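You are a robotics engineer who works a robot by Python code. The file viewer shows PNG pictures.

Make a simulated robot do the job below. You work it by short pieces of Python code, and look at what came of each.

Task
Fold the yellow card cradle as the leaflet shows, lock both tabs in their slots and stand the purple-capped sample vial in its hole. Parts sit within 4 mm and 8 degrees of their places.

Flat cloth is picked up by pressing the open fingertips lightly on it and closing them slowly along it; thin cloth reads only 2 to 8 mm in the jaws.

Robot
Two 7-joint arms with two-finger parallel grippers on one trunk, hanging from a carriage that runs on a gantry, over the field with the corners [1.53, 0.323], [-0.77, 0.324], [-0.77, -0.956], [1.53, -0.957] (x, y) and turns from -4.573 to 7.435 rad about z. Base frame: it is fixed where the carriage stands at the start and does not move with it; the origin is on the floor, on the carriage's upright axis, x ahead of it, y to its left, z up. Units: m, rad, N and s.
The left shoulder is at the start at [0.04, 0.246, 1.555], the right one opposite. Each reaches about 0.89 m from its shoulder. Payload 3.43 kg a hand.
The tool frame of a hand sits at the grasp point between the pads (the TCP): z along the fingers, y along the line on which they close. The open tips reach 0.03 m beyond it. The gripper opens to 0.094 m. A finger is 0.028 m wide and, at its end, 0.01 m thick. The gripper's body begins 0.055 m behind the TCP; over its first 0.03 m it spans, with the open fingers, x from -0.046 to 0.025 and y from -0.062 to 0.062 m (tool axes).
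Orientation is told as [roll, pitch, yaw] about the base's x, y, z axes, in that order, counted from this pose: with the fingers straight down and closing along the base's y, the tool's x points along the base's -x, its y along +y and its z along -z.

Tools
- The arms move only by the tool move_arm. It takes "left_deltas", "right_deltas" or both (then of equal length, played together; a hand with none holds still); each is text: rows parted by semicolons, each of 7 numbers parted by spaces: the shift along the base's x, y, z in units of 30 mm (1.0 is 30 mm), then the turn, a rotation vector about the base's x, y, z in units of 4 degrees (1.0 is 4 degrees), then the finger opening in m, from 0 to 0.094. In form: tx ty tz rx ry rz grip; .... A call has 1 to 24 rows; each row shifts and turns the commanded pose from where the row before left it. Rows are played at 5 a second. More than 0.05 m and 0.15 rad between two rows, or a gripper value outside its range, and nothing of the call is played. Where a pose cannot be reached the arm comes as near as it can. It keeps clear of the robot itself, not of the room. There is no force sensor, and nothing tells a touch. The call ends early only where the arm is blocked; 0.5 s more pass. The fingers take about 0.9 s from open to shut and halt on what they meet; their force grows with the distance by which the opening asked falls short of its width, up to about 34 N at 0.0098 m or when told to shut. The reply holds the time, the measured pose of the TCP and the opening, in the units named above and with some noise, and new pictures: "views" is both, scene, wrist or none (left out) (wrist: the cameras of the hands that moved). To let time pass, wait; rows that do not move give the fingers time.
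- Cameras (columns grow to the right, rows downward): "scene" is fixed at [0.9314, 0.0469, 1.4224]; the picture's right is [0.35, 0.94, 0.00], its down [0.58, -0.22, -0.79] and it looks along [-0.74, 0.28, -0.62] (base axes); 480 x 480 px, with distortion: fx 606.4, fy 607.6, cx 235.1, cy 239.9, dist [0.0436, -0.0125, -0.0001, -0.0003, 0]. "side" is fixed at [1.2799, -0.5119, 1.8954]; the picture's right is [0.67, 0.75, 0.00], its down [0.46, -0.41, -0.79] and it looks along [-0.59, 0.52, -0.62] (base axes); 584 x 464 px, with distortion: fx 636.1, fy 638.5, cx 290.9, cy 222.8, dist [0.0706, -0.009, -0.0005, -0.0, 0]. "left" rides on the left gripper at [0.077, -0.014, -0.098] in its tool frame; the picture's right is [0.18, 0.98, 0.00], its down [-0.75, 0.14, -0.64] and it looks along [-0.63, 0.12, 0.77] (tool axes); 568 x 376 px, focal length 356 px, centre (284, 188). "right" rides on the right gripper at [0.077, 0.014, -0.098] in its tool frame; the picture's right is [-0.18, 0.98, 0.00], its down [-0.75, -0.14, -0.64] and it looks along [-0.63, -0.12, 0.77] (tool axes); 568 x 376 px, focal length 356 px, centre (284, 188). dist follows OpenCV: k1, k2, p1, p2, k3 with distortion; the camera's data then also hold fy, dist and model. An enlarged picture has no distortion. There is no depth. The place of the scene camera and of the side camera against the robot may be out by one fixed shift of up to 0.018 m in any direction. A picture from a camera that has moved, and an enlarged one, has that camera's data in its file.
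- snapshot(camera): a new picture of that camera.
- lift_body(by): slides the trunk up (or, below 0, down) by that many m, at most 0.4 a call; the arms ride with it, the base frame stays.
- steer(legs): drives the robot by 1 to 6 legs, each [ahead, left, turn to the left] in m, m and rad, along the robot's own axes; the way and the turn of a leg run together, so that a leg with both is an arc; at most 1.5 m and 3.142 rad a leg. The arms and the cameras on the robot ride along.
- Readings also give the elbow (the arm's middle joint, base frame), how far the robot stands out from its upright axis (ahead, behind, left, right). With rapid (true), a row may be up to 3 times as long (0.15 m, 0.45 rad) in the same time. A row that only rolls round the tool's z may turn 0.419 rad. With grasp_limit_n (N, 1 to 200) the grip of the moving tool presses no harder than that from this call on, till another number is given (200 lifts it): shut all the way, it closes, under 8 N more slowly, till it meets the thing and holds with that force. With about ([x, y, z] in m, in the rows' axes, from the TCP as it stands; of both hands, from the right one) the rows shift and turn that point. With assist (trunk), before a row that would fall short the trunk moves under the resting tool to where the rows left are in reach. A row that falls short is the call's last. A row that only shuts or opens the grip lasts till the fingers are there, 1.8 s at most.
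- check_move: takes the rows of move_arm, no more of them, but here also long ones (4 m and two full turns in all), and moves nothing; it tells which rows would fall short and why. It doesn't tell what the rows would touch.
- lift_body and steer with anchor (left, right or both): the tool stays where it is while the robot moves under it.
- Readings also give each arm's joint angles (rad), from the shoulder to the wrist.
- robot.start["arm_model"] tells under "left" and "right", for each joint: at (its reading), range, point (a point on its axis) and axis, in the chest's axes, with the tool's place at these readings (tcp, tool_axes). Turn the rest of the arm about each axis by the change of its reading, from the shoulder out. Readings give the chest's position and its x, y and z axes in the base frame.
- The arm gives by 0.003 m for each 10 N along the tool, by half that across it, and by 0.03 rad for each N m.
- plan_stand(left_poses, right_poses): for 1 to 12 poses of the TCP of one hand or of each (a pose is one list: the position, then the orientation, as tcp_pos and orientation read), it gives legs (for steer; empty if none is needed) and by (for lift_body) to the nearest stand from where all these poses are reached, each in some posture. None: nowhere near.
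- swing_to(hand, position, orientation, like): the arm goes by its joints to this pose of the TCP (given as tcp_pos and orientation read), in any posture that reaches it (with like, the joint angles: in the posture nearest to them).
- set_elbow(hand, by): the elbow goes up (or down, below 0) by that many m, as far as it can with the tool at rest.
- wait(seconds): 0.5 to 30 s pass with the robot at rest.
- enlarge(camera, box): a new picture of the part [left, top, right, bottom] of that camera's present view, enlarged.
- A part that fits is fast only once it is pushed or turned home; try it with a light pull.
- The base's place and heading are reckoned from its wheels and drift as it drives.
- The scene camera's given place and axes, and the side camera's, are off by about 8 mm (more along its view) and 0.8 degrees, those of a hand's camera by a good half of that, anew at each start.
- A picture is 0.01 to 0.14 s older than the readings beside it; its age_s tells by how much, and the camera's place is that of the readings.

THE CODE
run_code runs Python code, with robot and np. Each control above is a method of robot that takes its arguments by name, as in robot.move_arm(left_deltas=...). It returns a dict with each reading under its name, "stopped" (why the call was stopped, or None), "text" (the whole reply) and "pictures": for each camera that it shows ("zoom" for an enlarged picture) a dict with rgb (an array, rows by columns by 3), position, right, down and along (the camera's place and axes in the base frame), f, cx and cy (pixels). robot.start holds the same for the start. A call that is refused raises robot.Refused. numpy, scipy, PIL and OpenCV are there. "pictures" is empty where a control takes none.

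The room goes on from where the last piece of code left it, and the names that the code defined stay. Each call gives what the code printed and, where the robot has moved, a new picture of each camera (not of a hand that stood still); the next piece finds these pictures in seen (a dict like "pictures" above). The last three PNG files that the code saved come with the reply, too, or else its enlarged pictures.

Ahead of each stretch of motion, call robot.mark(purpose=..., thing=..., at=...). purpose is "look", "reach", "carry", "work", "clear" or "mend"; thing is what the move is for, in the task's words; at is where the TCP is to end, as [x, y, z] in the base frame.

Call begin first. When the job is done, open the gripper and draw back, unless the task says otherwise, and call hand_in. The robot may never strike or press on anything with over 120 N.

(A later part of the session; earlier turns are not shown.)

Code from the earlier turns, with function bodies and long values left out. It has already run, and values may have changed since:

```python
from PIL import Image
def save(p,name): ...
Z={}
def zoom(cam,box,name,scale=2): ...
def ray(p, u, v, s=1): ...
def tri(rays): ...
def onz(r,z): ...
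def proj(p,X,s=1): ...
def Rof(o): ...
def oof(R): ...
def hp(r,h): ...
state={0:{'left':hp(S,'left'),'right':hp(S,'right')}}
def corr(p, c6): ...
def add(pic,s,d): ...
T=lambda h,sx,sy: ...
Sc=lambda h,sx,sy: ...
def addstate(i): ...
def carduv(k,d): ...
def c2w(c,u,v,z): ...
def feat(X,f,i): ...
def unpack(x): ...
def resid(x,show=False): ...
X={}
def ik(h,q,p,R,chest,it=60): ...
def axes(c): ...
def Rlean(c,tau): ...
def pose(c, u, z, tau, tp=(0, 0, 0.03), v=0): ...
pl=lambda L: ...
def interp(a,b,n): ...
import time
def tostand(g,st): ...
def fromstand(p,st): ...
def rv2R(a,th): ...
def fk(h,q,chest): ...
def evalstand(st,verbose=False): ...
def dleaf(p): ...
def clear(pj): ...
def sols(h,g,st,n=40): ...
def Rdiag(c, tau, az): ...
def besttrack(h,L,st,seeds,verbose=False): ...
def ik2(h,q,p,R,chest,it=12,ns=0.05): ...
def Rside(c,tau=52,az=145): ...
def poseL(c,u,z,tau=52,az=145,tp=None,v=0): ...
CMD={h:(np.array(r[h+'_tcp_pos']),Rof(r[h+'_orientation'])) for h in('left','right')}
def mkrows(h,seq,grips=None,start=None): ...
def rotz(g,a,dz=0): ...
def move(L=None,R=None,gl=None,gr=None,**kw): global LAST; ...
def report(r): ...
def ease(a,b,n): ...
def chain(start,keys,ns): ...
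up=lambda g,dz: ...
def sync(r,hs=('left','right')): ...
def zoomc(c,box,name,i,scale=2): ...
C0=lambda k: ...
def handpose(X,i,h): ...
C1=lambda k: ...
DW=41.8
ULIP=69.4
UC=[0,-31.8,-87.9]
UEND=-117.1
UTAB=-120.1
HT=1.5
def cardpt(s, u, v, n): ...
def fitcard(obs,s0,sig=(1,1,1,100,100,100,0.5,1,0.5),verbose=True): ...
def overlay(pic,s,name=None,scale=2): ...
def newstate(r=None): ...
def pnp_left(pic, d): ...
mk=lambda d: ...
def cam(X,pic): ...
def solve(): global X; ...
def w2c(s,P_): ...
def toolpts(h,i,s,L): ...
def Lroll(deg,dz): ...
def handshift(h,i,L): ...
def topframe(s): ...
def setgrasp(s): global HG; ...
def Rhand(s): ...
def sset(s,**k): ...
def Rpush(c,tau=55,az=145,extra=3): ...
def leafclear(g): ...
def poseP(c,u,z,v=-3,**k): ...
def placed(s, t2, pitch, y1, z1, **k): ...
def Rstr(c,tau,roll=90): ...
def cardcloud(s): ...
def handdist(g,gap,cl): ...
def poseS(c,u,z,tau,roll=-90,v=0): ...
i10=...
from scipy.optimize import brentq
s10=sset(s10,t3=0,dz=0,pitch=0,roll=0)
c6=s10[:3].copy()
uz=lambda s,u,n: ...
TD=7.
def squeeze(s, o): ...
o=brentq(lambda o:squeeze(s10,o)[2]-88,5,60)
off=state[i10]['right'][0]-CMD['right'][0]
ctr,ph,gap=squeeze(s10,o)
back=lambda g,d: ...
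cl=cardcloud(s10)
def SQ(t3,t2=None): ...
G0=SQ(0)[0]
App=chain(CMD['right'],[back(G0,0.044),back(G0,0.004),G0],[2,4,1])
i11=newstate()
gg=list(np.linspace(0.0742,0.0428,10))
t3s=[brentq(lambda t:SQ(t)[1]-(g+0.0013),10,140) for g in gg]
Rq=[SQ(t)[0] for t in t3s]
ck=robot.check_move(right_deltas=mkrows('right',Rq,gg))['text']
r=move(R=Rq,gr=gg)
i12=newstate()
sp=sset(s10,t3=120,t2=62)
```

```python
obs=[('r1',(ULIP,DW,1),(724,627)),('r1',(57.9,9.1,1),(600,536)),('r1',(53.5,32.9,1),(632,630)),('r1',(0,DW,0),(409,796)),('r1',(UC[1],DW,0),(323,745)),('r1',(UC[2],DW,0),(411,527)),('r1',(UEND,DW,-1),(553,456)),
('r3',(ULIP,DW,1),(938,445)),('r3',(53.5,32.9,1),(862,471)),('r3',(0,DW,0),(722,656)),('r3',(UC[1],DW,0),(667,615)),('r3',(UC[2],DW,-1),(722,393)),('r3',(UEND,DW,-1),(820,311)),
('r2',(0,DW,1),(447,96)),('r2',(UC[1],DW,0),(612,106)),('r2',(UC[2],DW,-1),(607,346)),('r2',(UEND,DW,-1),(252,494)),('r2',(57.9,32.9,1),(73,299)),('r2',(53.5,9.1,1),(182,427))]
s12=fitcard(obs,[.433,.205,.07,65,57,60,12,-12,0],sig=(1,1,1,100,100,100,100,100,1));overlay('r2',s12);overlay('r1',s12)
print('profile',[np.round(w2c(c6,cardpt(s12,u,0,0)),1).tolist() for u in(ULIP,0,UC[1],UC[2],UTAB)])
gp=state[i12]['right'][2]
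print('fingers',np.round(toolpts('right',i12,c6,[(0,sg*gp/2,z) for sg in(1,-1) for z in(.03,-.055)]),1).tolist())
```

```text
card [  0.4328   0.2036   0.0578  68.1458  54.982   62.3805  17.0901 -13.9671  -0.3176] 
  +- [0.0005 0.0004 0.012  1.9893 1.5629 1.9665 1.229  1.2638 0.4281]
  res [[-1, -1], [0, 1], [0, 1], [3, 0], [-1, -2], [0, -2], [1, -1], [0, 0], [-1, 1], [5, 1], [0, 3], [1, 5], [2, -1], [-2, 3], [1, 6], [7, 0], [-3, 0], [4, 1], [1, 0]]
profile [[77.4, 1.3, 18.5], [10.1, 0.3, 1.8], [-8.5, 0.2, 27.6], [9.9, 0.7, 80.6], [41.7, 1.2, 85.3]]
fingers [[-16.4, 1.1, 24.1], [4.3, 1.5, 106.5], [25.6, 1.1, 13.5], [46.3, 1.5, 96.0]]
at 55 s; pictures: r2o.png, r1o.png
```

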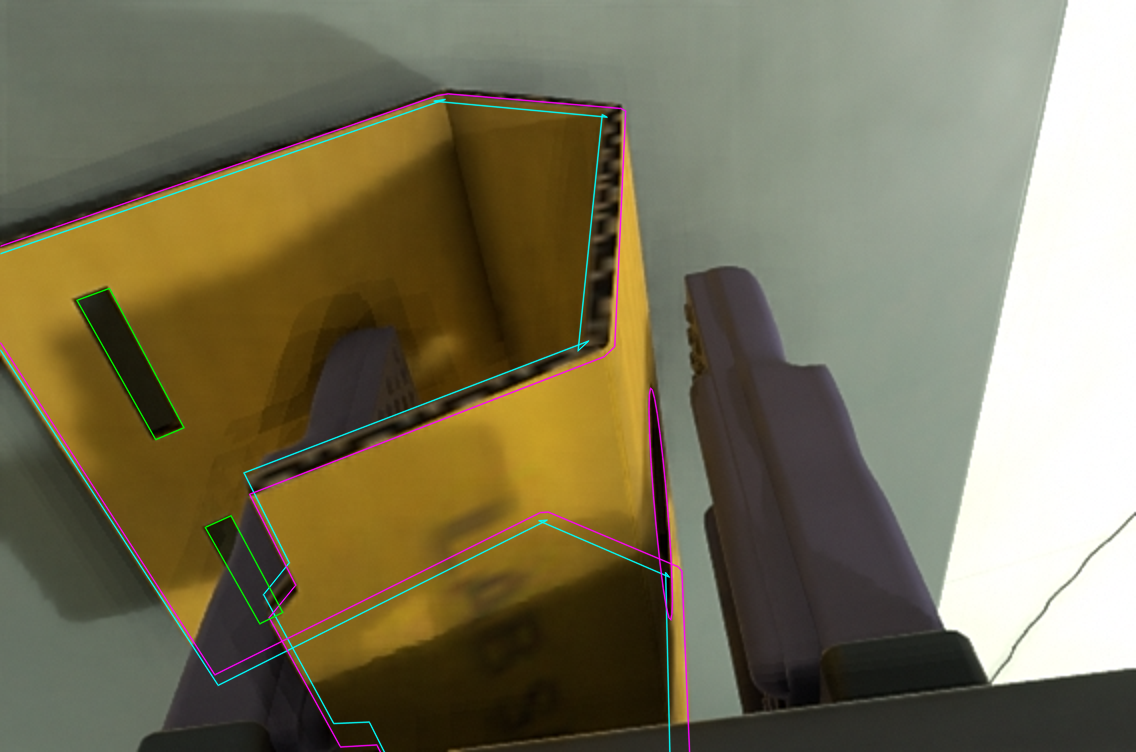

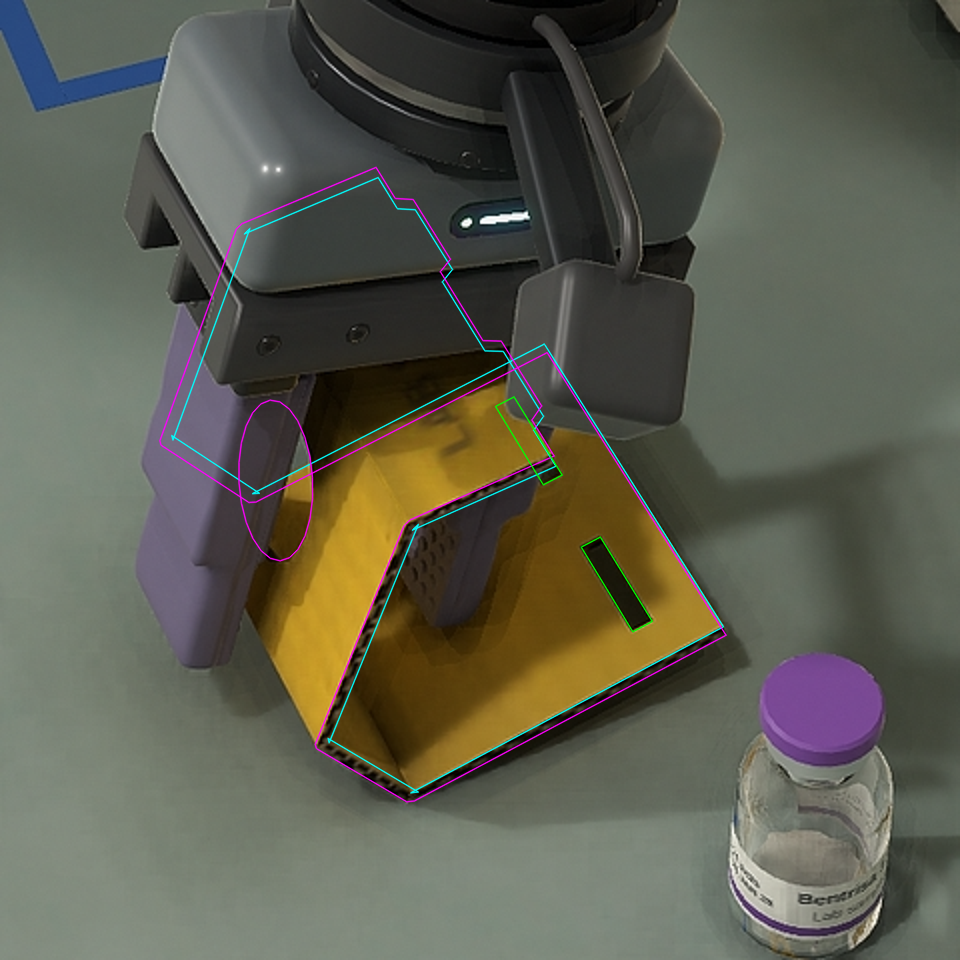

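```python
from scipy.optimize import minimize
import math
LS=[31.8,56.1,32.2]
def verts(q):
    x,z,p=q[0],q[1],q[2];a=p/50
    V=[(x+69.4*math.cos(a),z-69.4*math.sin(a)),(x,z)]
    for k in range(3):
        a+=q[3+k]/50;V.append((V[-1][0]-LS[k]*math.cos(a),V[-1][1]+LS[k]*math.sin(a)))
    return V
def handf(H):
    u,z,tau,g=H;t=math.radians(tau);a=(math.cos(t),-math.sin(t));b=(math.sin(t),math.cos(t))
    return u,z,a,b,g
def contacts(V,H):
    u,z,a,b,g=handf(H);out={}
    for i in(0,1,2,4): out['t',i]=(1.5-V[i][1],(0,1),(i,i,0),None)
    for sg,seg in((-1,1),(1,3)):
        for w in(0,10):
            c=(u+sg*(g/2+w)*a[0],z+sg*(g/2+w)*a[1]);A,B=V[seg],V[seg+1];dx,dz=B[0]-A[0],B[1]-A[1];L=math.hypot(dx,dz)
            t=((c[0]-A[0])*dx+(c[1]-A[1])*dz)/L/L;n=(-dz/L,dx/L);d=(c[0]-A[0])*n[0]+(c[1]-A[1])*n[1]
            if -0.03<t<1.0 and d>-1.5: out['c',sg,w]=(1.5-d,(-n[0],-n[1]),(seg,seg+1,t),sg)
        for i in((2,) if sg<0 else(3,4)):
            ra=(V[i][0]-u)*a[0]+(V[i][1]-z)*a[1];rb=(V[i][0]-u)*b[0]+(V[i][1]-z)*b[1];pen=sg*ra+1.5-g/2
            if rb>0 and pen<3: out['v',sg,i]=(pen,(-sg*a[0],-sg*a[1]),(i,i,0),sg)
    if V[4][0]<V[0][0]:
        L=69.4;ex,ez=(V[0][0]-V[1][0])/L,(V[0][1]-V[1][1])/L;s=(V[4][0]-V[1][0])*ex+(V[4][1]-V[1][1])*ez;h=-(V[4][0]-V[1][0])*ez+(V[4][1]-V[1][1])*ex
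        if not 54.7<s<56.9: out['b',]=(1.5-h,(-ez,ex),(4,4,0),None)
    return out
def simulate(Hs,q0,sets,mp,mt,kk=110.,verbose=False):
    q=np.array(q0,float);sets=list(np.radians(sets));N={};kn=25.;Hp=Hs[0];log=[]
    for H in Hs:
        Vp=verts(q);qp=q.copy()
        for it in range(3):
            C=contacts(verts(q),H);fr=[]
            for key,(pen,n,(i,j,t),sg) in C.items():
                if N.get(key,0)>1e-4:
                    P0=(Vp[i][0]+(Vp[j][0]-Vp[i][0])*t,Vp[i][1]+(Vp[j][1]-Vp[i][1])*t)
                    if sg is not None:
                        u,z,a,b,g=handf(Hp);ra=(P0[0]-u)*a[0]+(P0[1]-z)*a[1]-sg*g/2;rb=(P0[0]-u)*b[0]+(P0[1]-z)*b[1]
                        u,z,a,b,g=handf(H);ra+=sg*g/2;P0=(u+ra*a[0]+rb*b[0],z+ra*a[1]+rb*b[1])
                    fr.append((i,j,t,P0,(-n[1],n[0]),(mt if sg is None else mp)*N[key]))
            def E(x):
                V=verts(x);e=sum(.5*kk*(x[3+k]/50-sets[k])**2 for k in range(3))+sum(w*(V[i][1]+V[i+1][1])/2 for i,w in enumerate((.035,.016,.024,.016)))
                for pen,_,_,_ in contacts(V,H).values():
                    if pen>0: e+=.5*kn*pen*pen
                for i,j,t,P0,tg,f in fr:
                    d=(V[i][0]+(V[j][0]-V[i][0])*t-P0[0])*tg[0]+(V[i][1]+(V[j][1]-V[i][1])*t-P0[1])*tg[1];e+=f*math.sqrt(d*d+4e-4)
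                return e+.01*float((x-qp)@(x-qp))
            q=minimize(E,q,method='BFGS',options={'gtol':2e-3,'maxiter':60}).x
            Nn={k:max(0,kn*c[0]) for k,c in contacts(verts(q),H).items()};N={k:0.6*v+0.4*N.get(k,v) for k,v in Nn.items()}
        for k in range(3): sets[k]=max(sets[k],q[3+k]/50-math.radians(37))
        Hp=H;V=verts(q);a=q[2]/50;tab=((V[4][0]-q[0])*math.cos(a)-(V[4][1]-q[1])*math.sin(a),(V[4][0]-q[0])*math.sin(a)+(V[4][1]-q[1])*math.cos(a))
        log.append(np.r_[q[:2],np.degrees(q[2:]/50),tab,max([0]+[v for k,v in N.items() if k[0]!='t'])])
    return np.array(log)
def shape(th,x=0): return np.r_[x,1.5,0,np.radians(th)*50]
def closepath(sets,ts,s2=22,d0=15,d1=23,end=(90,87.5,92),slack=1.5,lead=1.0):
    Hs=[]
    for t in ts:
        th=[sets[0]+(end[0]-sets[0])*t,sets[1]+(end[1]-sets[1])*(1-(1-t)**lead),sets[2]+(end[2]-sets[2])*t**lead]
        V=np.array(verts(shape(th)))
        def on(seg,d,o):
            e=V[seg+1]-V[seg];e/=np.linalg.norm(e);return V[seg]+e*d+o*np.array([-e[1],e[0]])
        A=on(1,31.8-(d0+(d1-d0)*t),1.5+slack*max(0,1-3*t));B=on(3,s2,1.5)
        Hs.append((*(A+B)/2,-np.degrees(np.arctan2(*(B-A)[::-1])),np.linalg.norm(B-A)))
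    return Hs
sets=(66,56,62);ts_=np.linspace(0,1,41);Hs=closepath(sets,ts_,lead=1.3)
print(np.round(Hs[::5],1))
t0=time.time()
for mp,mt in((0.3,0.3),(0.55,0.4),(0.55,0.8),(1.0,0.4)):
    L=simulate(Hs,shape(sets),sets,mp,mt);print(mp,mt,'x z pitch t1 t2 t3 tab_u tab_h F');print(np.round(L[10::10],1))
print(time.time()-t0)
```

```text
[[ 14.6  46.9 -52.2  79. ]
 [ 19.2  42.8 -45.3  77.2]
 [ 23.   38.3 -38.4  74.9]
 [ 25.8  33.4 -31.6  72.4]
 [ 27.6  28.5 -25.   70.1]
 [ 28.6  23.7 -18.7  67.5]
 [ 28.9  19.3 -12.8  64.7]
 [ 28.7  15.3  -7.5  61.9]
 [ 28.1  12.   -3.3  59.3]]
0.3 0.3 x z pitch t1 t2 t3 tab_u tab_h F
[[-0.2  1.5 -0.  72.1 66.  66.3 61.3 54.4  0.4]
 [ 0.1  1.5 -0.  77.6 75.6 72.9 65.6 33.2  1. ]
 [ 0.4  1.5 -0.  81.4 85.7 78.7 63.1 14.6  1.6]
 [ 0.5  1.5  0.  86.6 91.7 87.3 56.7  1.3  2.3]]
0.55 0.4 x z pitch t1 t2 t3 tab_u tab_h F
[[-0.1  1.5 -0.  72.1 66.  66.3 61.3 54.4  0.4]
 [ 0.   1.5 -0.  77.8 75.5 72.9 65.7 33.1  1. ]
 [ 0.4  1.5 -0.  81.8 85.4 78.9 63.2 14.5  1.8]
 [ 0.5  1.5 -0.  86.6 91.8 87.1 56.7  1.2  2.3]]
0.55 0.8 x z pitch t1 t2 t3 tab_u tab_h F
[[-0.   1.5 -0.  72.  66.1 66.4 61.2 54.4  0.4]
 [-0.   1.5 -0.  77.9 75.3 73.  65.7 33.1  1. ]
 [ 0.2  1.4 -0.  82.6 84.5 79.8 63.3 14.4  2.4]
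 [ 0.5  1.5 -0.  86.7 91.7 87.2 56.7  1.2  2.3]]
1.0 0.4 x z pitch t1 t2 t3 tab_u tab_h F
[[-0.1  1.5 -0.  72.1 66.  66.3 61.3 54.4  0.4]
 [ 0.   1.5 -0.  77.8 75.4 72.9 65.7 33.1  1. ]
 [ 0.3  1.4 -0.1 82.1 85.1 79.2 63.2 14.4  2. ]
 [ 0.5  1.4 -0.  86.6 91.9 87.1 56.7  1.2  2.3]]
6.379372596740723
at 55 s; pictures: none, as the robot has not moved
```

```python
sU=placed(sset(s12,t1=66,t2=56,t3=62,yaw=0.066),56,0,cardpt(s12,0,0,0)[1],1.5);c7=np.r_[cardpt(sU,0,0,0)[:2],sU[2]]
print(np.round(w2c(c7,CMD['right'][0]+CMD['right'][1]@[0,0,.03])))
Rq=chain(CMD['right'],[poseS(c7,-4,24,14),poseS(c7,0,29,12),poseS(c7,9,33,4),poseS(c7,23.4,38.2,-20)],[2,3,2,4])
cl=cardcloud(sU);print([handdist(g,.094,cl) for g in Rq])
robot.mark(purpose='reach',thing='yellow card cradle (both walls)',at=[float(a) for a in poseS(c7,14.6,46.9,-52)[0]])
r=move(R=Rq,gr=[0.055,0.07,0.085]+[0.094]*8)
i13=newstate();zoomc('scene',[165,280,315,430],'t1_',i13);zoomc('right',[110,0,470,290],'t2_',i13);zoomc('side',[230,245,330,330],'t3_',i13)
for n_ in('t1_','t2_','t3_'): overlay(n_,sU,n_)
```

```text
[-6.  1. 18.]
[4.3, 6.7, 6.9, 7.1, 7.4, 7.8, 8.7, 7.8, 7.5, 7.8, 8.6]
t 58.1 stopped None {"right joints allow a turn about the tool's z of": [3.142, -3.491]}
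left [0.3049 0.2893 0.9196] err mm [ 1.6  0.2 -0.6] rot [-0.001 -0.006 -0.004] grip 0.0 q [-0.019, 0.709, -0.346, 2.189, -0.826, -0.431, -0.387] elb [-0.1687, 0.4317, 1.004]
right [0.4306 0.2199 0.866 ] err mm [-1.3  1.5 -0.1] rot [-0.005 -0.004 -0.002] grip 0.0936 q [1.628, 0.325, -2.152, 1.696, -0.668, -0.093, 0.211] elb [0.4857, -0.1075, 1.2677]
at 58 s; pictures: scene, right, side, t1_.png, t2_.png, t3_.png
```

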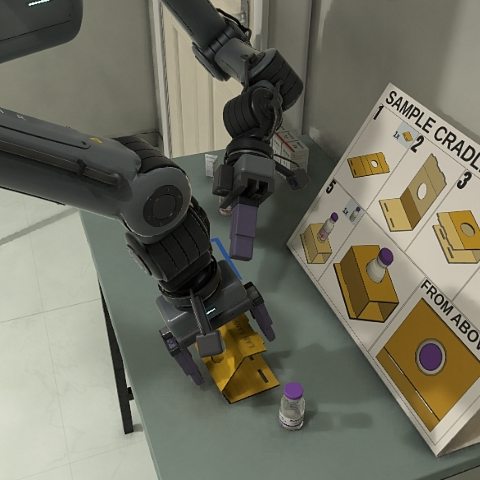

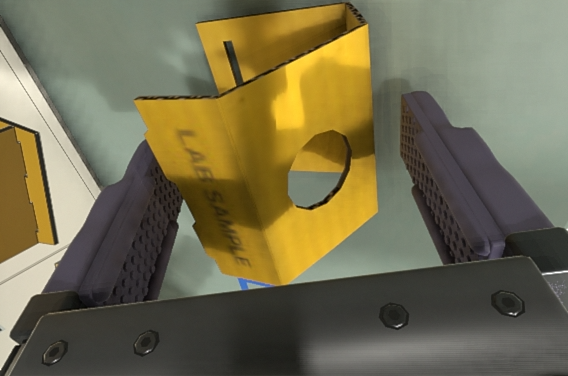

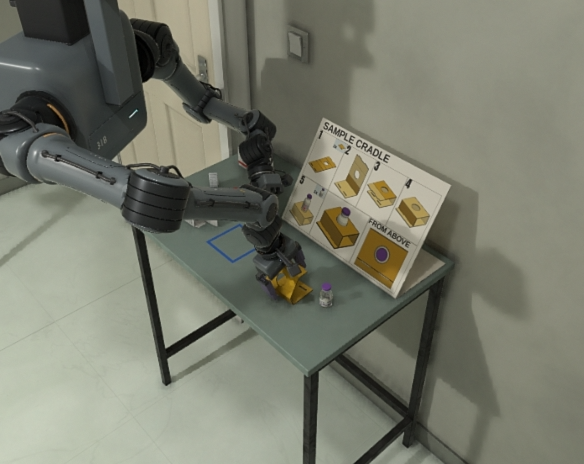

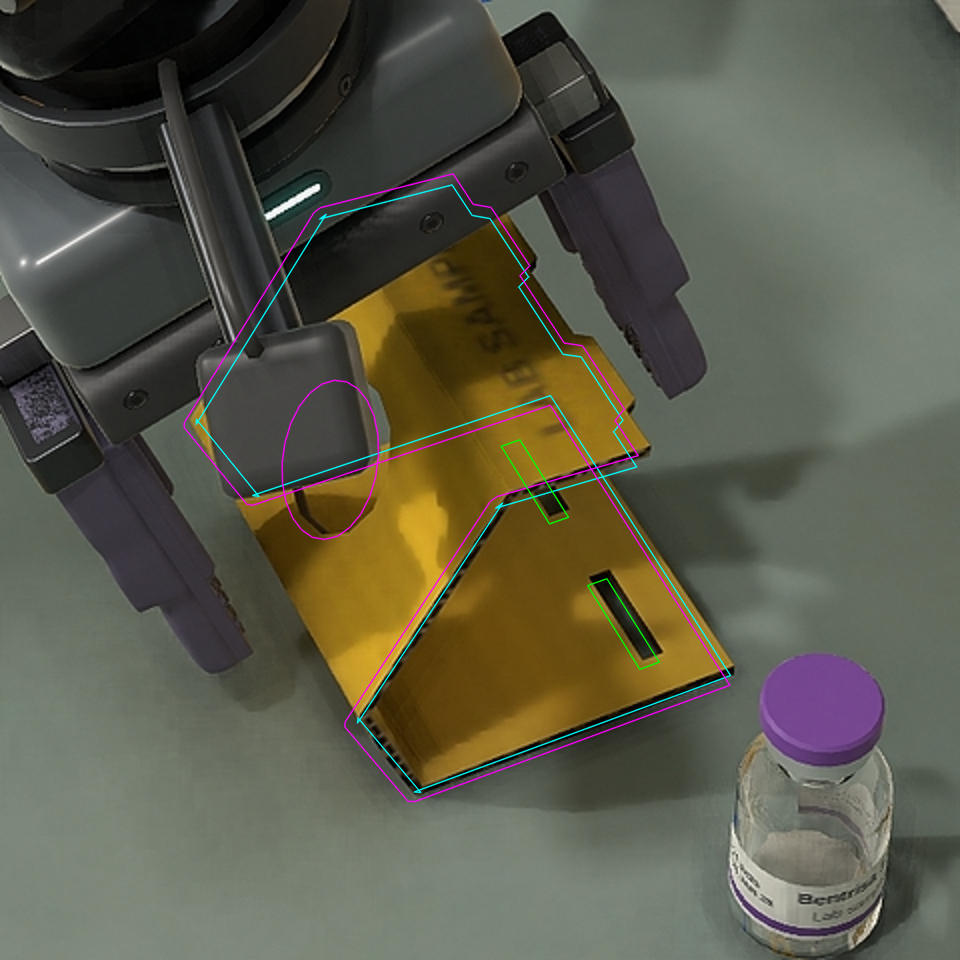

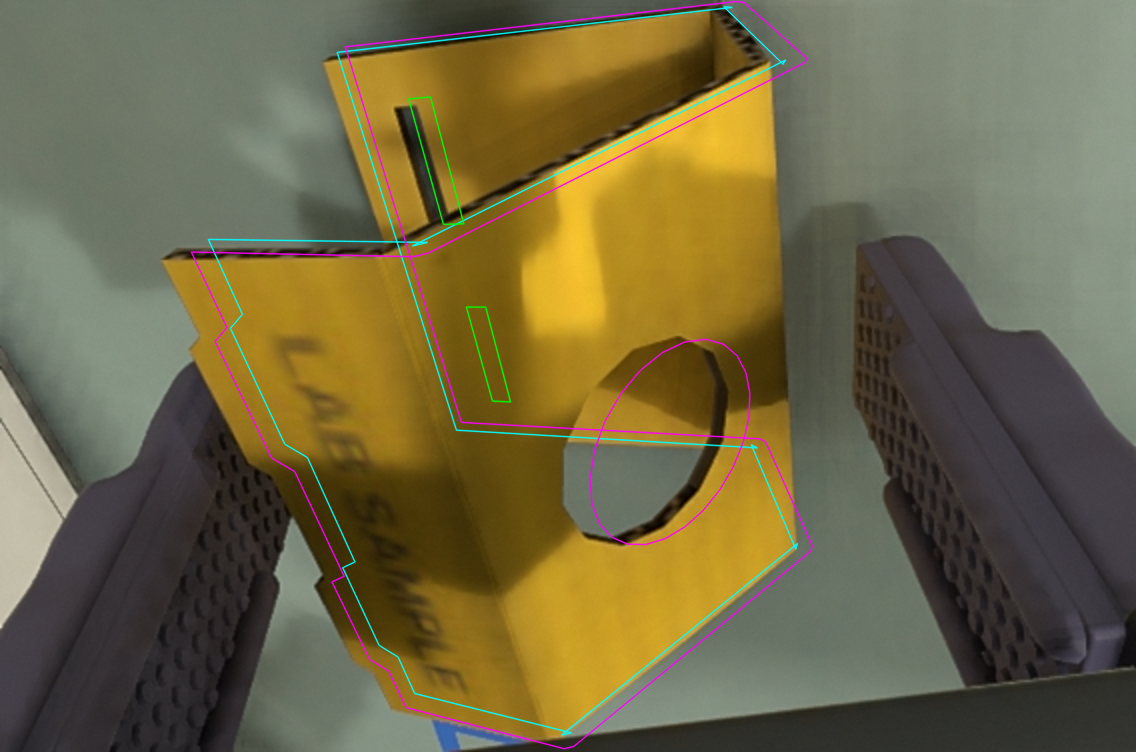

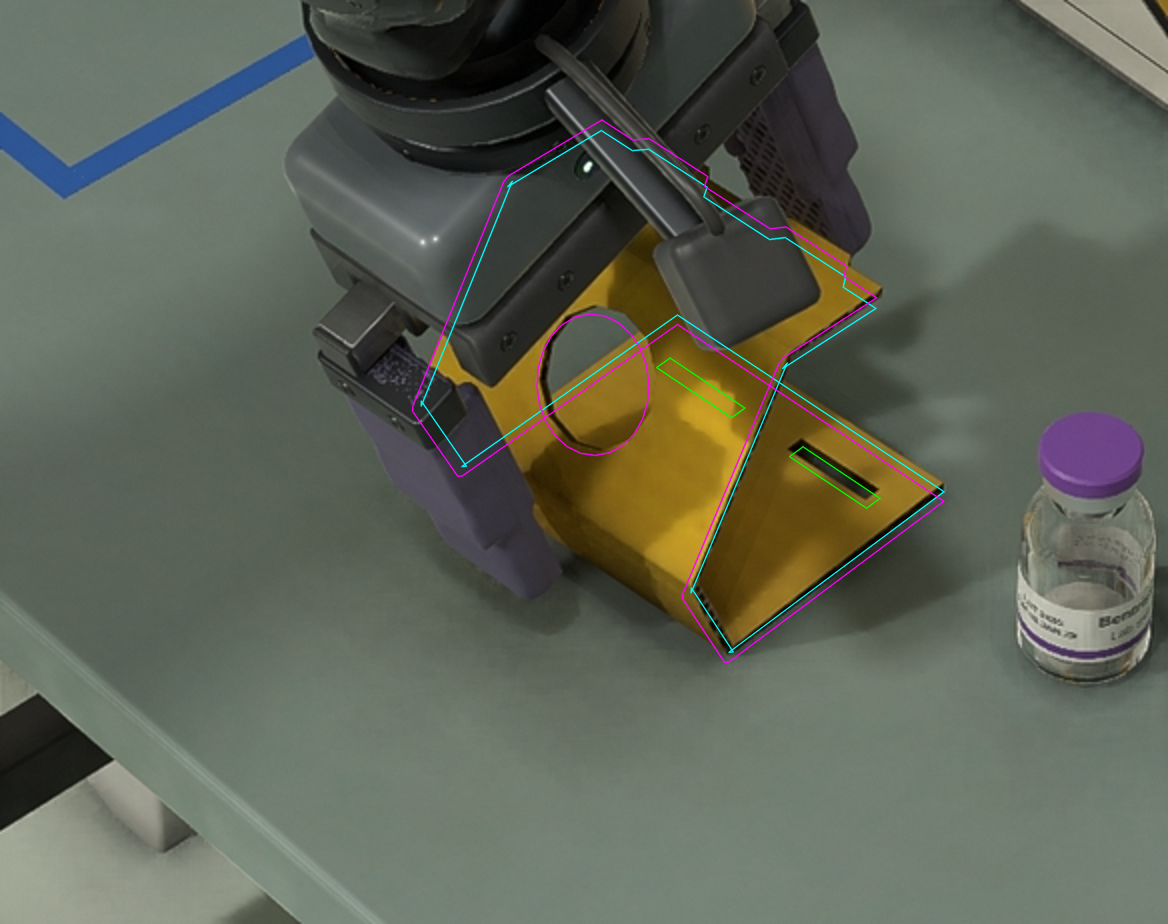

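```python
d=handshift('right',i13,[('t1_',Sc('right',1,-2),(516,172)),('t1_',Sc('right',1,-1),(431,222)),('t1_',Sc('right',1,2),(135,399)),('t3_',Sc('right',1,-2),(757,74)),('t3_',Sc('right',1,-1),(702,133)),('t3_',Sc('right',1,1),(566,279)),('t3_',Sc('right',1,2),(507,341))])
X[('st',i13,'right')][:3]=d
obs=[('t1_',(ULIP,DW,1),(734,667)),('t1_',(57.9,9.1,1),(609,570)),('t1_',(53.5,32.9,1),(643,661)),('t1_',(UC[1],DW,0),(365,714)),('t1_',(UC[2],DW,0),(506,499)),('t1_',(UEND,DW,-1),(650,447)),('t1_',(UTAB,11.9,-1),(591,337)),
('t3_',(ULIP,DW,1),(944,484)),('t3_',(57.9,9.1,1),(803,439)),('t3_',(UEND,DW,-1),(882,289)),('t3_',(-60,0,-1),(597,378)),
('t2_',(ULIP,DW,1),(324,61)),('t2_',(57.9,32.9,1),(394,108)),('t2_',(UEND,DW,-1),(164,259)),('t2_',(UC[1],-DW,-1),(797,541)),('t2_',(UTAB,30,-1),(189,350)),('t2_',(UTAB,-11.9,-1),(315,586)),('t2_',(0,DW,1),(712,12)),('t2_',(-60,0,-1),(645,441))]
s13=fitcard(obs,sset(sU,dz=0),sig=(1,1,1,100,100,100,0.5,0.3,0.3));overlay('t2_',s13)
off=state[i13]['right'][0]+d-CMD['right'][0];print('actual minus commanded',off*1e3)
c8=s13[:3].copy();sets=tuple(s13[3:6])
def fullpath(sets,n=41):
    ts_=np.linspace(0,1,n);Hs=closepath(sets,ts_,s2=23,d0=15,d1=20,end=(90,86.5,93.5),lead=1.3)
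    return [np.array(h) for h in Hs]
Hs=fullpath(sets);print(np.round(Hs[::5],1))
Hend=[Hs[-1]+np.array([0,-dz,0,-0.3]) for dz in np.linspace(0,4.5,10)]
for mp,mt,e in((0.35,0.4,(0,0,0,0)),(0.6,0.4,(1.5,1,0,0)),(0.6,0.4,(-1.5,-1,0,0)),(0.6,0.7,(1.5,-1,0,0)),(0.6,0.7,(-1.5,1,0,0)),(1.0,0.4,(0,0,0,0))):
    e=np.array(e,float);H0=[Hs[0]+e+[0,0,0,g] for g in(6,4,2,1)]
    L=simulate(H0+[h+e for h in Hs+Hend],shape(sets),sets,mp,mt);print(mp,mt,e);print(np.round(L[[34,44,-1]],1))
```

```text
seen minus read, mm [-0.7579 -0.9596 -0.3916] rms 0.6492031932755896
card [ 0.4318  0.2067  0.0809 67.5911 54.6545 61.5136 -0.1906 -0.12   -0.1991] 
  +- [0.0005 0.0004 0.0066 1.1181 1.6475 1.6614 0.4444 0.3156 0.3015]
  res [[1, -1], [1, 1], [1, 0], [-1, 1], [2, -4], [-1, -1], [0, 0], [0, 0], [-1, 1], [-1, -1], [0, 0], [0, -1], [1, -3], [0, -2], [0, 4], [1, -4], [-1, -2], [0, -3], [6, 4]]
actual minus commanded [-2.0183  0.5565 -0.4686]
[[ 15.8  47.1 -51.3  80. ]
 [ 20.2  43.1 -44.2  78. ]
 [ 23.8  38.6 -37.1  75.5]
 [ 26.4  33.9 -30.1  72.8]
 [ 28.   29.1 -23.2  70.3]
 [ 28.9  24.5 -16.6  67.5]
 [ 29.   20.2 -10.5  64.7]
 [ 28.7  16.5  -4.9  61.8]
 [ 28.   13.5  -0.4  59. ]]
0.35 0.4 [0. 0. 0. 0.]
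[[ 0.3  1.5 -0.  83.  83.5 80.9 63.1 14.9  1.9]
 [ 0.1  1.5  0.  89.4 88.  91.8 56.1  2.1  2.7]
 [ 0.2  1.4 -0.  89.2 90.5 90.2 55.7 -0.1  5.7]]
0.6 0.4 [1.5 1.  0.  0. ]
[[-2.3  1.4  0.1 88.1 72.6 84.5 65.4 21.   6.9]
 [-2.6  1.5  0.1 94.6 75.9 93.3 61.3  8.9 33.2]
 [-2.6  1.4 -0.  97.  78.7 93.9 60.   3.5  4.5]]
0.6 0.4 [-1.5 -1.   0.   0. ]
[[-1.8  1.4 -0.  85.2 84.8 78.5 64.4 11.5  2.1]
 [-1.4  1.5 -0.  89.4 89.7 90.3 56.1  0.5  2.8]
 [-1.3  1.4 -0.1 89.2 90.5 90.2 55.8 -0.1  5.7]]
0.6 0.7 [ 1.5 -1.   0.   0. ]
[[ 1.3  1.4 -0.  84.3 82.6 82.1 63.1 14.3  2.7]
 [ 1.6  1.5 -0.  89.5 88.5 91.4 56.1  1.6  2.6]
 [ 1.7  1.4 -0.1 89.3 90.4 90.2 55.8 -0.1  5.6]]
0.6 0.7 [-1.5  1.   0.   0. ]
[[-0.9  1.5 -0.  82.2 84.  80.  63.2 15.5  1.7]
 [-1.   1.5 -0.  88.8 88.3 92.1 55.8  2.5  2.8]
 [-1.1  1.4 -0.1 88.9 90.8 90.1 55.6 -0.1  5.8]]
1.0 0.4 [0. 0. 0. 0.]
[[ 0.1  1.4 -0.1 83.5 83.  81.3 63.1 14.9  2.2]
 [ 0.2  1.4 -0.  89.3 88.2 91.8 56.   2.   2.7]
 [ 0.2  1.3 -0.2 89.3 90.5 90.2 55.7 -0.2  5.7]]
at 58 s; pictures: t2_o.png
```

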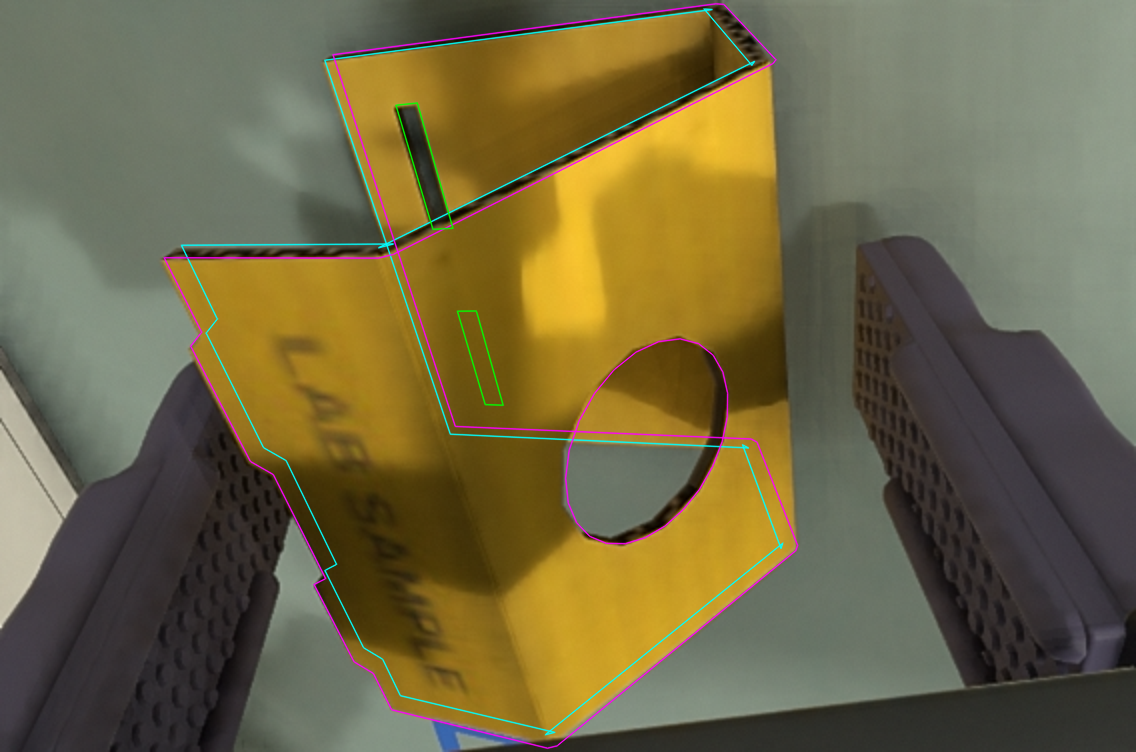

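```python
OFF=np.array([-0.001,0.0006,-0.0003])
def HS(H,v=0):
    g=poseS(c8,H[0],H[1],H[2],v=v);return g[0]-OFF,g[1]
def Hat(t): return np.array(closepath(sets,[t],s2=23,d0=15,d1=20,end=(90,86.5,93.5),lead=1.3)[0])
def shiftA(H,da,db=0):
    t=np.radians(H[2]);return np.r_[H[:2]+da*np.array([np.cos(t),-np.sin(t)])+db*np.array([np.sin(t),np.cos(t)]),H[2:]]
H0=Hat(0)
App=chain(CMD['right'],[HS((21.5,45,-36)),HS(shiftA(H0,5,1)),HS(shiftA(H0,2.5)),HS(shiftA(H0,1)),HS(H0)],[3,3,1,1,1])
ga=[0.094]*5+[0.090,0.0865,0.083,0.0798]
cl=cardcloud(sset(s13,dz=0,pitch=0,roll=0));print([handdist((g[0]+OFF,g[1]),x,cl) for g,x in zip(App,ga)])
print('low corner z',[round(float(w2c(c8,g[0]+OFF+g[1]@[0,x/2+.011,.03])[2]),1) for g,x in zip(App,ga)])
steps=[0.0766,0.0734,0.0702,0.067,0.0638]
tg=[brentq(lambda t:Hat(t)[3]-(g*1e3+0.7),0,1) for g in steps];print(np.round(tg,2))
Rq=[];gg=[];tp=0
for g,t in zip(steps,tg):
    Rq+=[HS(Hat((tp+t)/2)),HS(Hat(t))];gg+=[g,g];tp=t
ck=robot.check_move(right_deltas=mkrows('right',App+Rq+[HS(Hat(.9)),HS(Hat(1))],ga+gg+[.06,.06]))['text'];print(ck)
if ck.startswith('every'):
    r=move(R=App,gr=ga)
    robot.mark(purpose='work',thing='yellow card cradle (close it, tabs to the slots)',at=[float(a) for a in HS(Hat(1))[0]])
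    r=move(R=Rq,gr=gg)
    i14=newstate();zoomc('scene',[190,310,300,420],'u1',i14);zoomc('right',[110,0,470,240],'u2',i14);zoomc('side',[240,255,325,325],'u3',i14)
    t=tg[-1];sp=sset(s13,t1=sets[0]+(90-sets[0])*t,t2=sets[1]+(86.5-sets[1])*(1-(1-t)**1.3),t3=sets[2]+(93.5-sets[2])*t**1.3,dz=0,pitch=0,roll=0);print(sp)
    for n_ in('u1','u2','u3'): overlay(n_,sp,n_)
```

```text
[5.0, 4.2, 4.1, 4.2, 5.4, 2.1, 2.2, 1.9, 0.1]
low corner z [15.2, 12.8, 10.9, 8.9, 7.4, 7.9, 6.7, 6.9, 7.4]
[0.16 0.31 0.47 0.62 0.76]
every row is in reach
t 60.1 stopped None {"right joints allow a turn about the tool's z of": [3.665, -2.793]}
left [0.3052 0.2894 0.9197] err mm [ 1.9  0.3 -0.5] rot [-0.001 -0.006 -0.004] grip 0.0 q [-0.019, 0.709, -0.346, 2.189, -0.826, -0.431, -0.387] elb [-0.1687, 0.4317, 1.004]
right [0.4314 0.2    0.866 ] err mm [-2.   1.5  0.1] rot [-0.003 -0.001 -0.002] grip 0.0797 q [1.408, 0.688, -2.173, 1.843, -0.005, -0.152, -0.262] elb [0.4903, -0.231, 1.2053]
t 63.0 stopped None {"right joints allow a turn about the tool's z of": [3.142, -3.491]}
left [0.3051 0.2893 0.9197] err mm [ 1.8  0.2 -0.5] rot [-0.001 -0.006 -0.004] grip 0.0 q [-0.024, 0.705, -0.347, 2.182, -0.82, -0.429, -0.398] elb [-0.1673, 0.4313, 1.0051]
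right [0.4291 0.2305 0.8501] err mm [-1.8  0.7  0.6] rot [-0.005 -0.002 -0.003] grip 0.0668 q [1.593, 0.171, -2.135, 1.52, -0.845, 0.01, 0.227] elb [0.4663, -0.0545, 1.2643]
[ 0.4318  0.2067  0.0809 84.5615 81.4462 83.799   0.      0.      0.    ]
at 63 s; pictures: scene, right, side, u1.png, u2.png, u3.png
```

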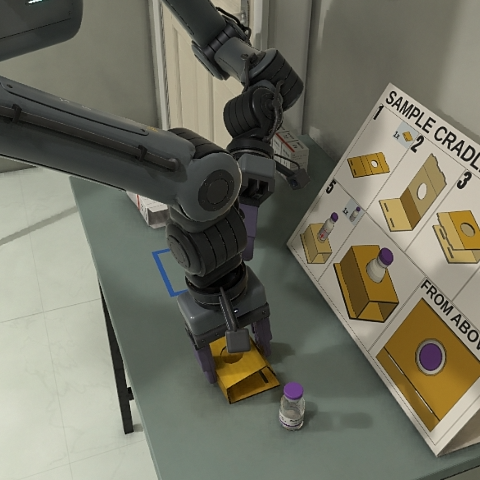

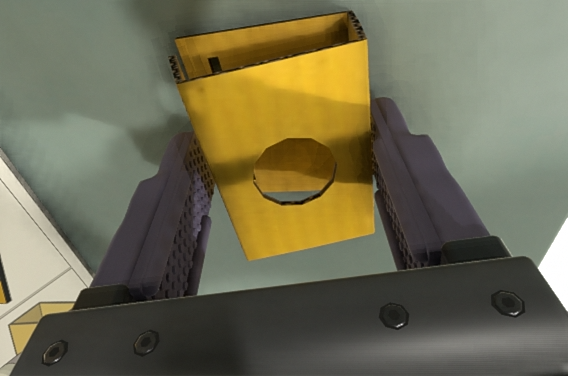

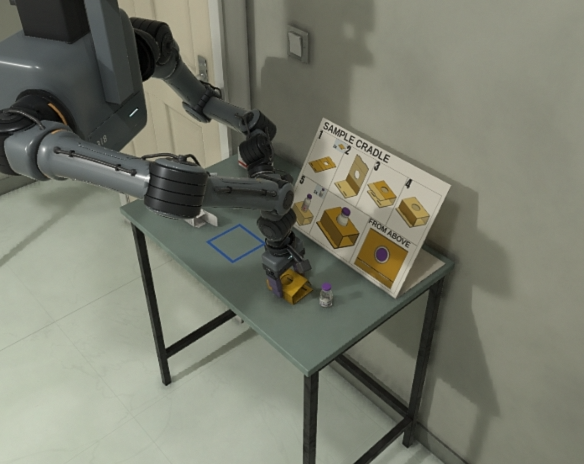

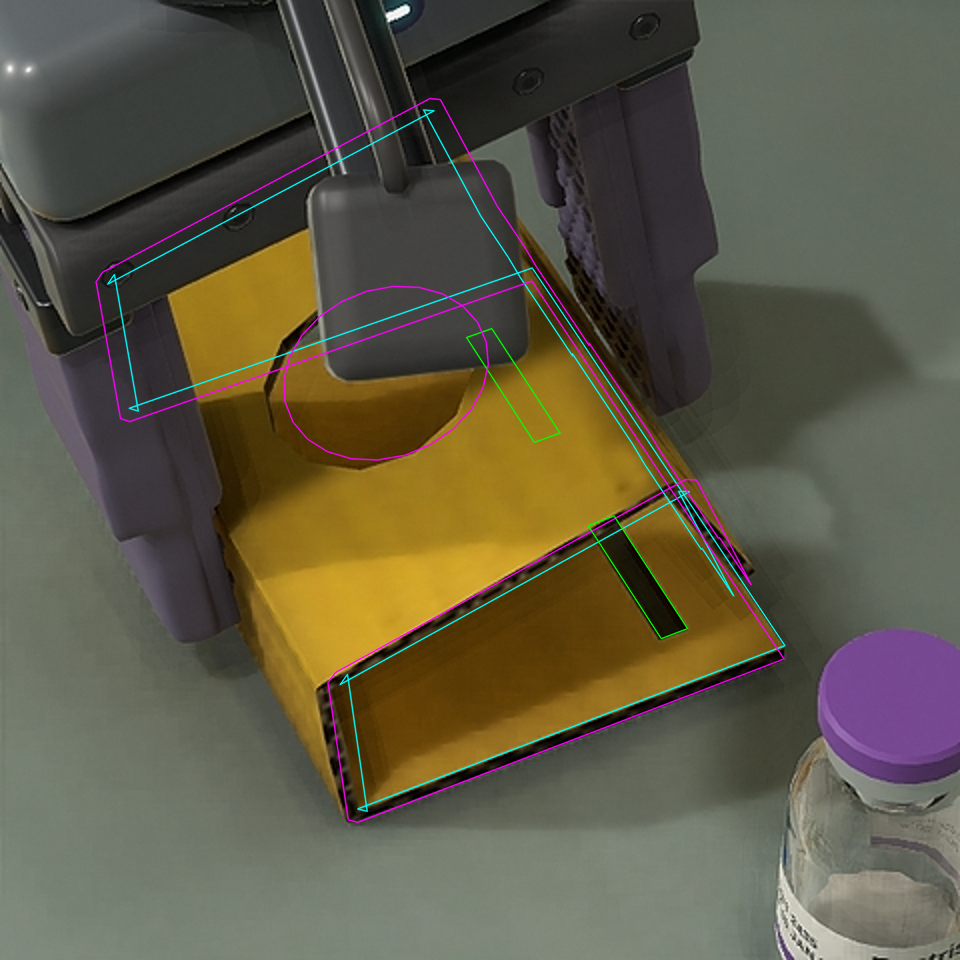

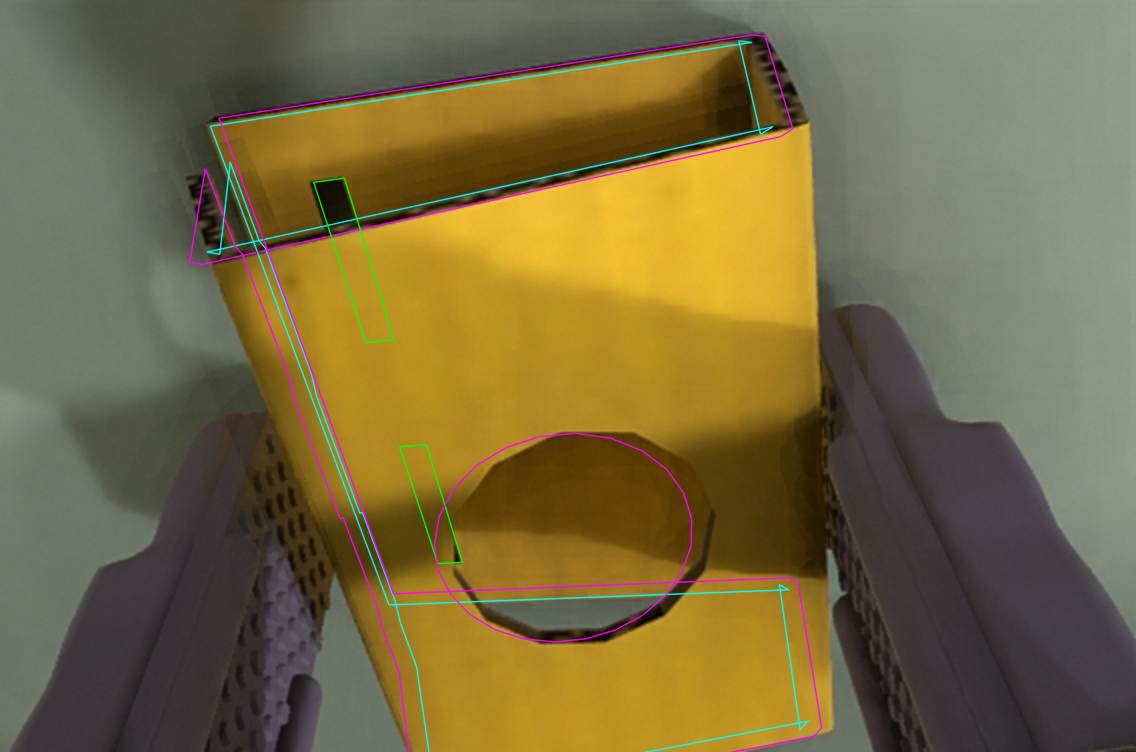

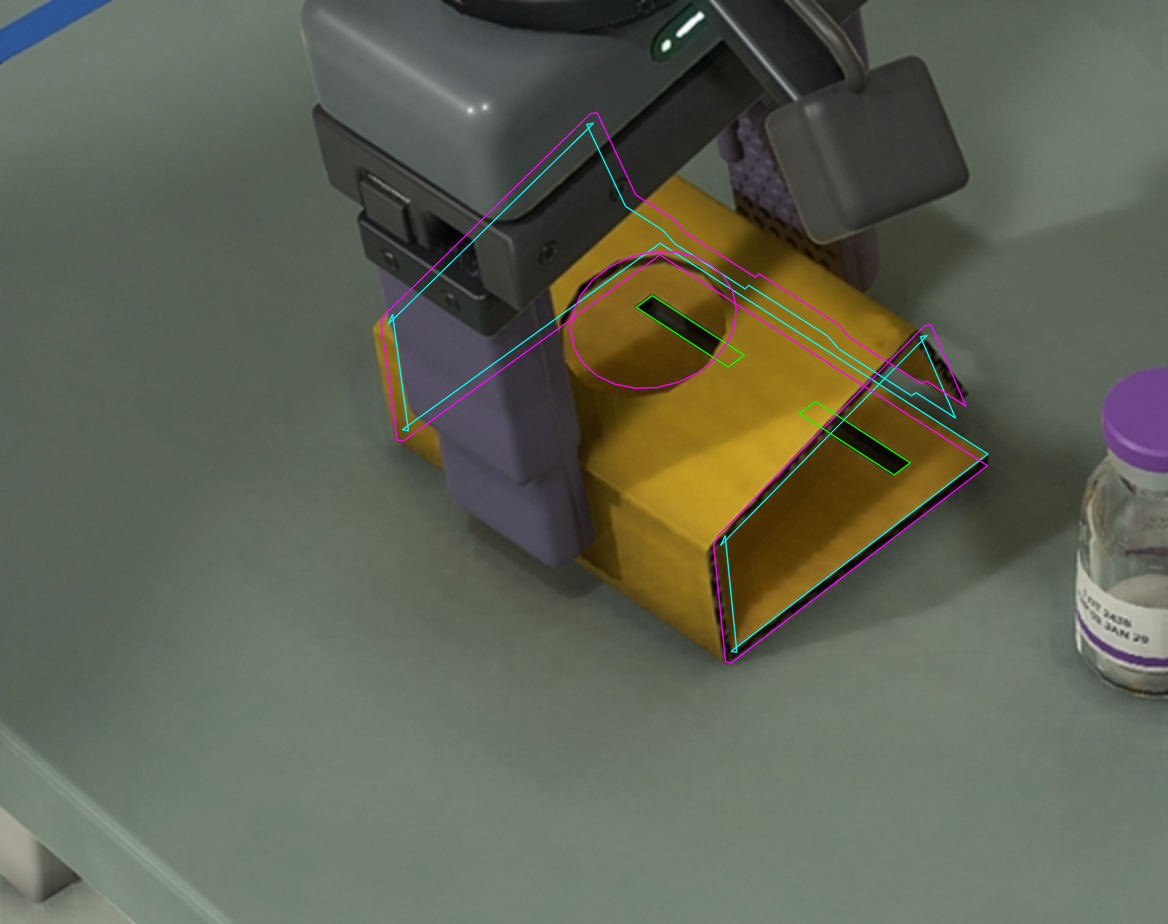

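```python
for n_ in('u1','u2','u3'): Image.fromarray(np.asarray(Z[n_]['rgb']).astype(np.uint8)).resize((Z[n_]['rgb'].shape[1]*2,Z[n_]['rgb'].shape[0]*2),Image.BICUBIC).save(n_+'.png')
d=handshift('right',i14,[('u1',Sc('right',1,-2),(645,27)),('u1',Sc('right',1,-1),(528,81)),('u1',Sc('right',1,1),(236,216)),('u1',Sc('right',1,2),(117,274)),('u3',Sc('right',1,2),(548,252)),('u3',Sc('right',1,1),(620,189))])
X[('st',i14,'right')][:3]=d
obs=[('u1',(ULIP,DW,1),(785,646)),('u1',(53.5,32.9,1),(661,639)),('u1',(57.9,32.9,1),(688,628)),('u1',(0,DW,0),(354,815)),('u1',(UC[1],DW,0),(325,686)),('u1',(UC[2],DW,0),(677,493)),('u1',(UEND,DW,-1),(754,570)),
('u3',(ULIP,DW,1),(988,454)),('u3',(53.5,32.9,1),(895,475)),('u3',(0,DW,0),(730,657)),('u3',(UC[1],DW,0),(714,545)),('u3',(UC[2],DW,0),(918,335)),('u3',(UEND,DW,-1),(968,394)),
('u2',(ULIP,DW,1),(206,124)),('u2',(57.9,32.9,1),(311,183)),('u2',(53.5,32.9,1),(345,178)),('u2',(UEND,DW,-1),(186,178)),('u2',(-60,0,-1),(584,537)),('u2',(UC[1],DW,0),(797,118)),('u2',(UC[2],DW,0),(222,255))]
s14=fitcard(obs,sp,sig=(1,1,1,100,100,100,0.5,0.5,0.3));overlay('u2',s14);overlay('u1',s14)
print('profile',[np.round(w2c(s14,cardpt(s14,u,0,0)),1).tolist() for u in(ULIP,0,UC[1],UC[2],UTAB)])
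p,R,gp=handpose(X,i14,'right')
print('tips',np.round([w2c(s14,p+R@np.array([0,sg*gp/2,.03])) for sg in(1,-1)],1).tolist(),'planned',Hat(tg[-1]))
print('actual minus commanded',(p-CMD['right'][0])*1e3)
```

```text
seen minus read, mm [ 0.4894 -0.5037  0.1298] rms 0.795105629627975
card [ 0.4326  0.2062  0.0869 80.4199 84.9003 77.0683  0.35    0.2857 -0.0589] 
  +- [0.0005 0.0004 0.0071 0.8788 1.0346 1.3997 0.4779 0.4595 0.2842]
  res [[-1, 0], [-1, 0], [-1, 1], [4, 2], [-1, 0], [-4, -3], [3, 3], [0, 0], [0, 0], [3, 0], [-1, 3], [0, 0], [2, 1], [2, 3], [0, 0], [-3, 1], [1, 0], [-3, 8], [-1, 7], [-2, 3]]
profile [[69.4, 0.0, 1.8], [0.0, 0.0, 2.2], [-5.1, 0.0, 33.6], [49.2, 0.0, 47.5], [64.0, 0.0, 18.9]]
tips [[-3.8, -1.1, 15.3], [62.0, -0.5, 26.7]] planned [ 29.021   19.9828 -10.1262  64.5   ]
actual minus commanded [-1.2959  0.2415  0.7282]
at 63 s; pictures: u3.png, u2o.png, u1o.png
```

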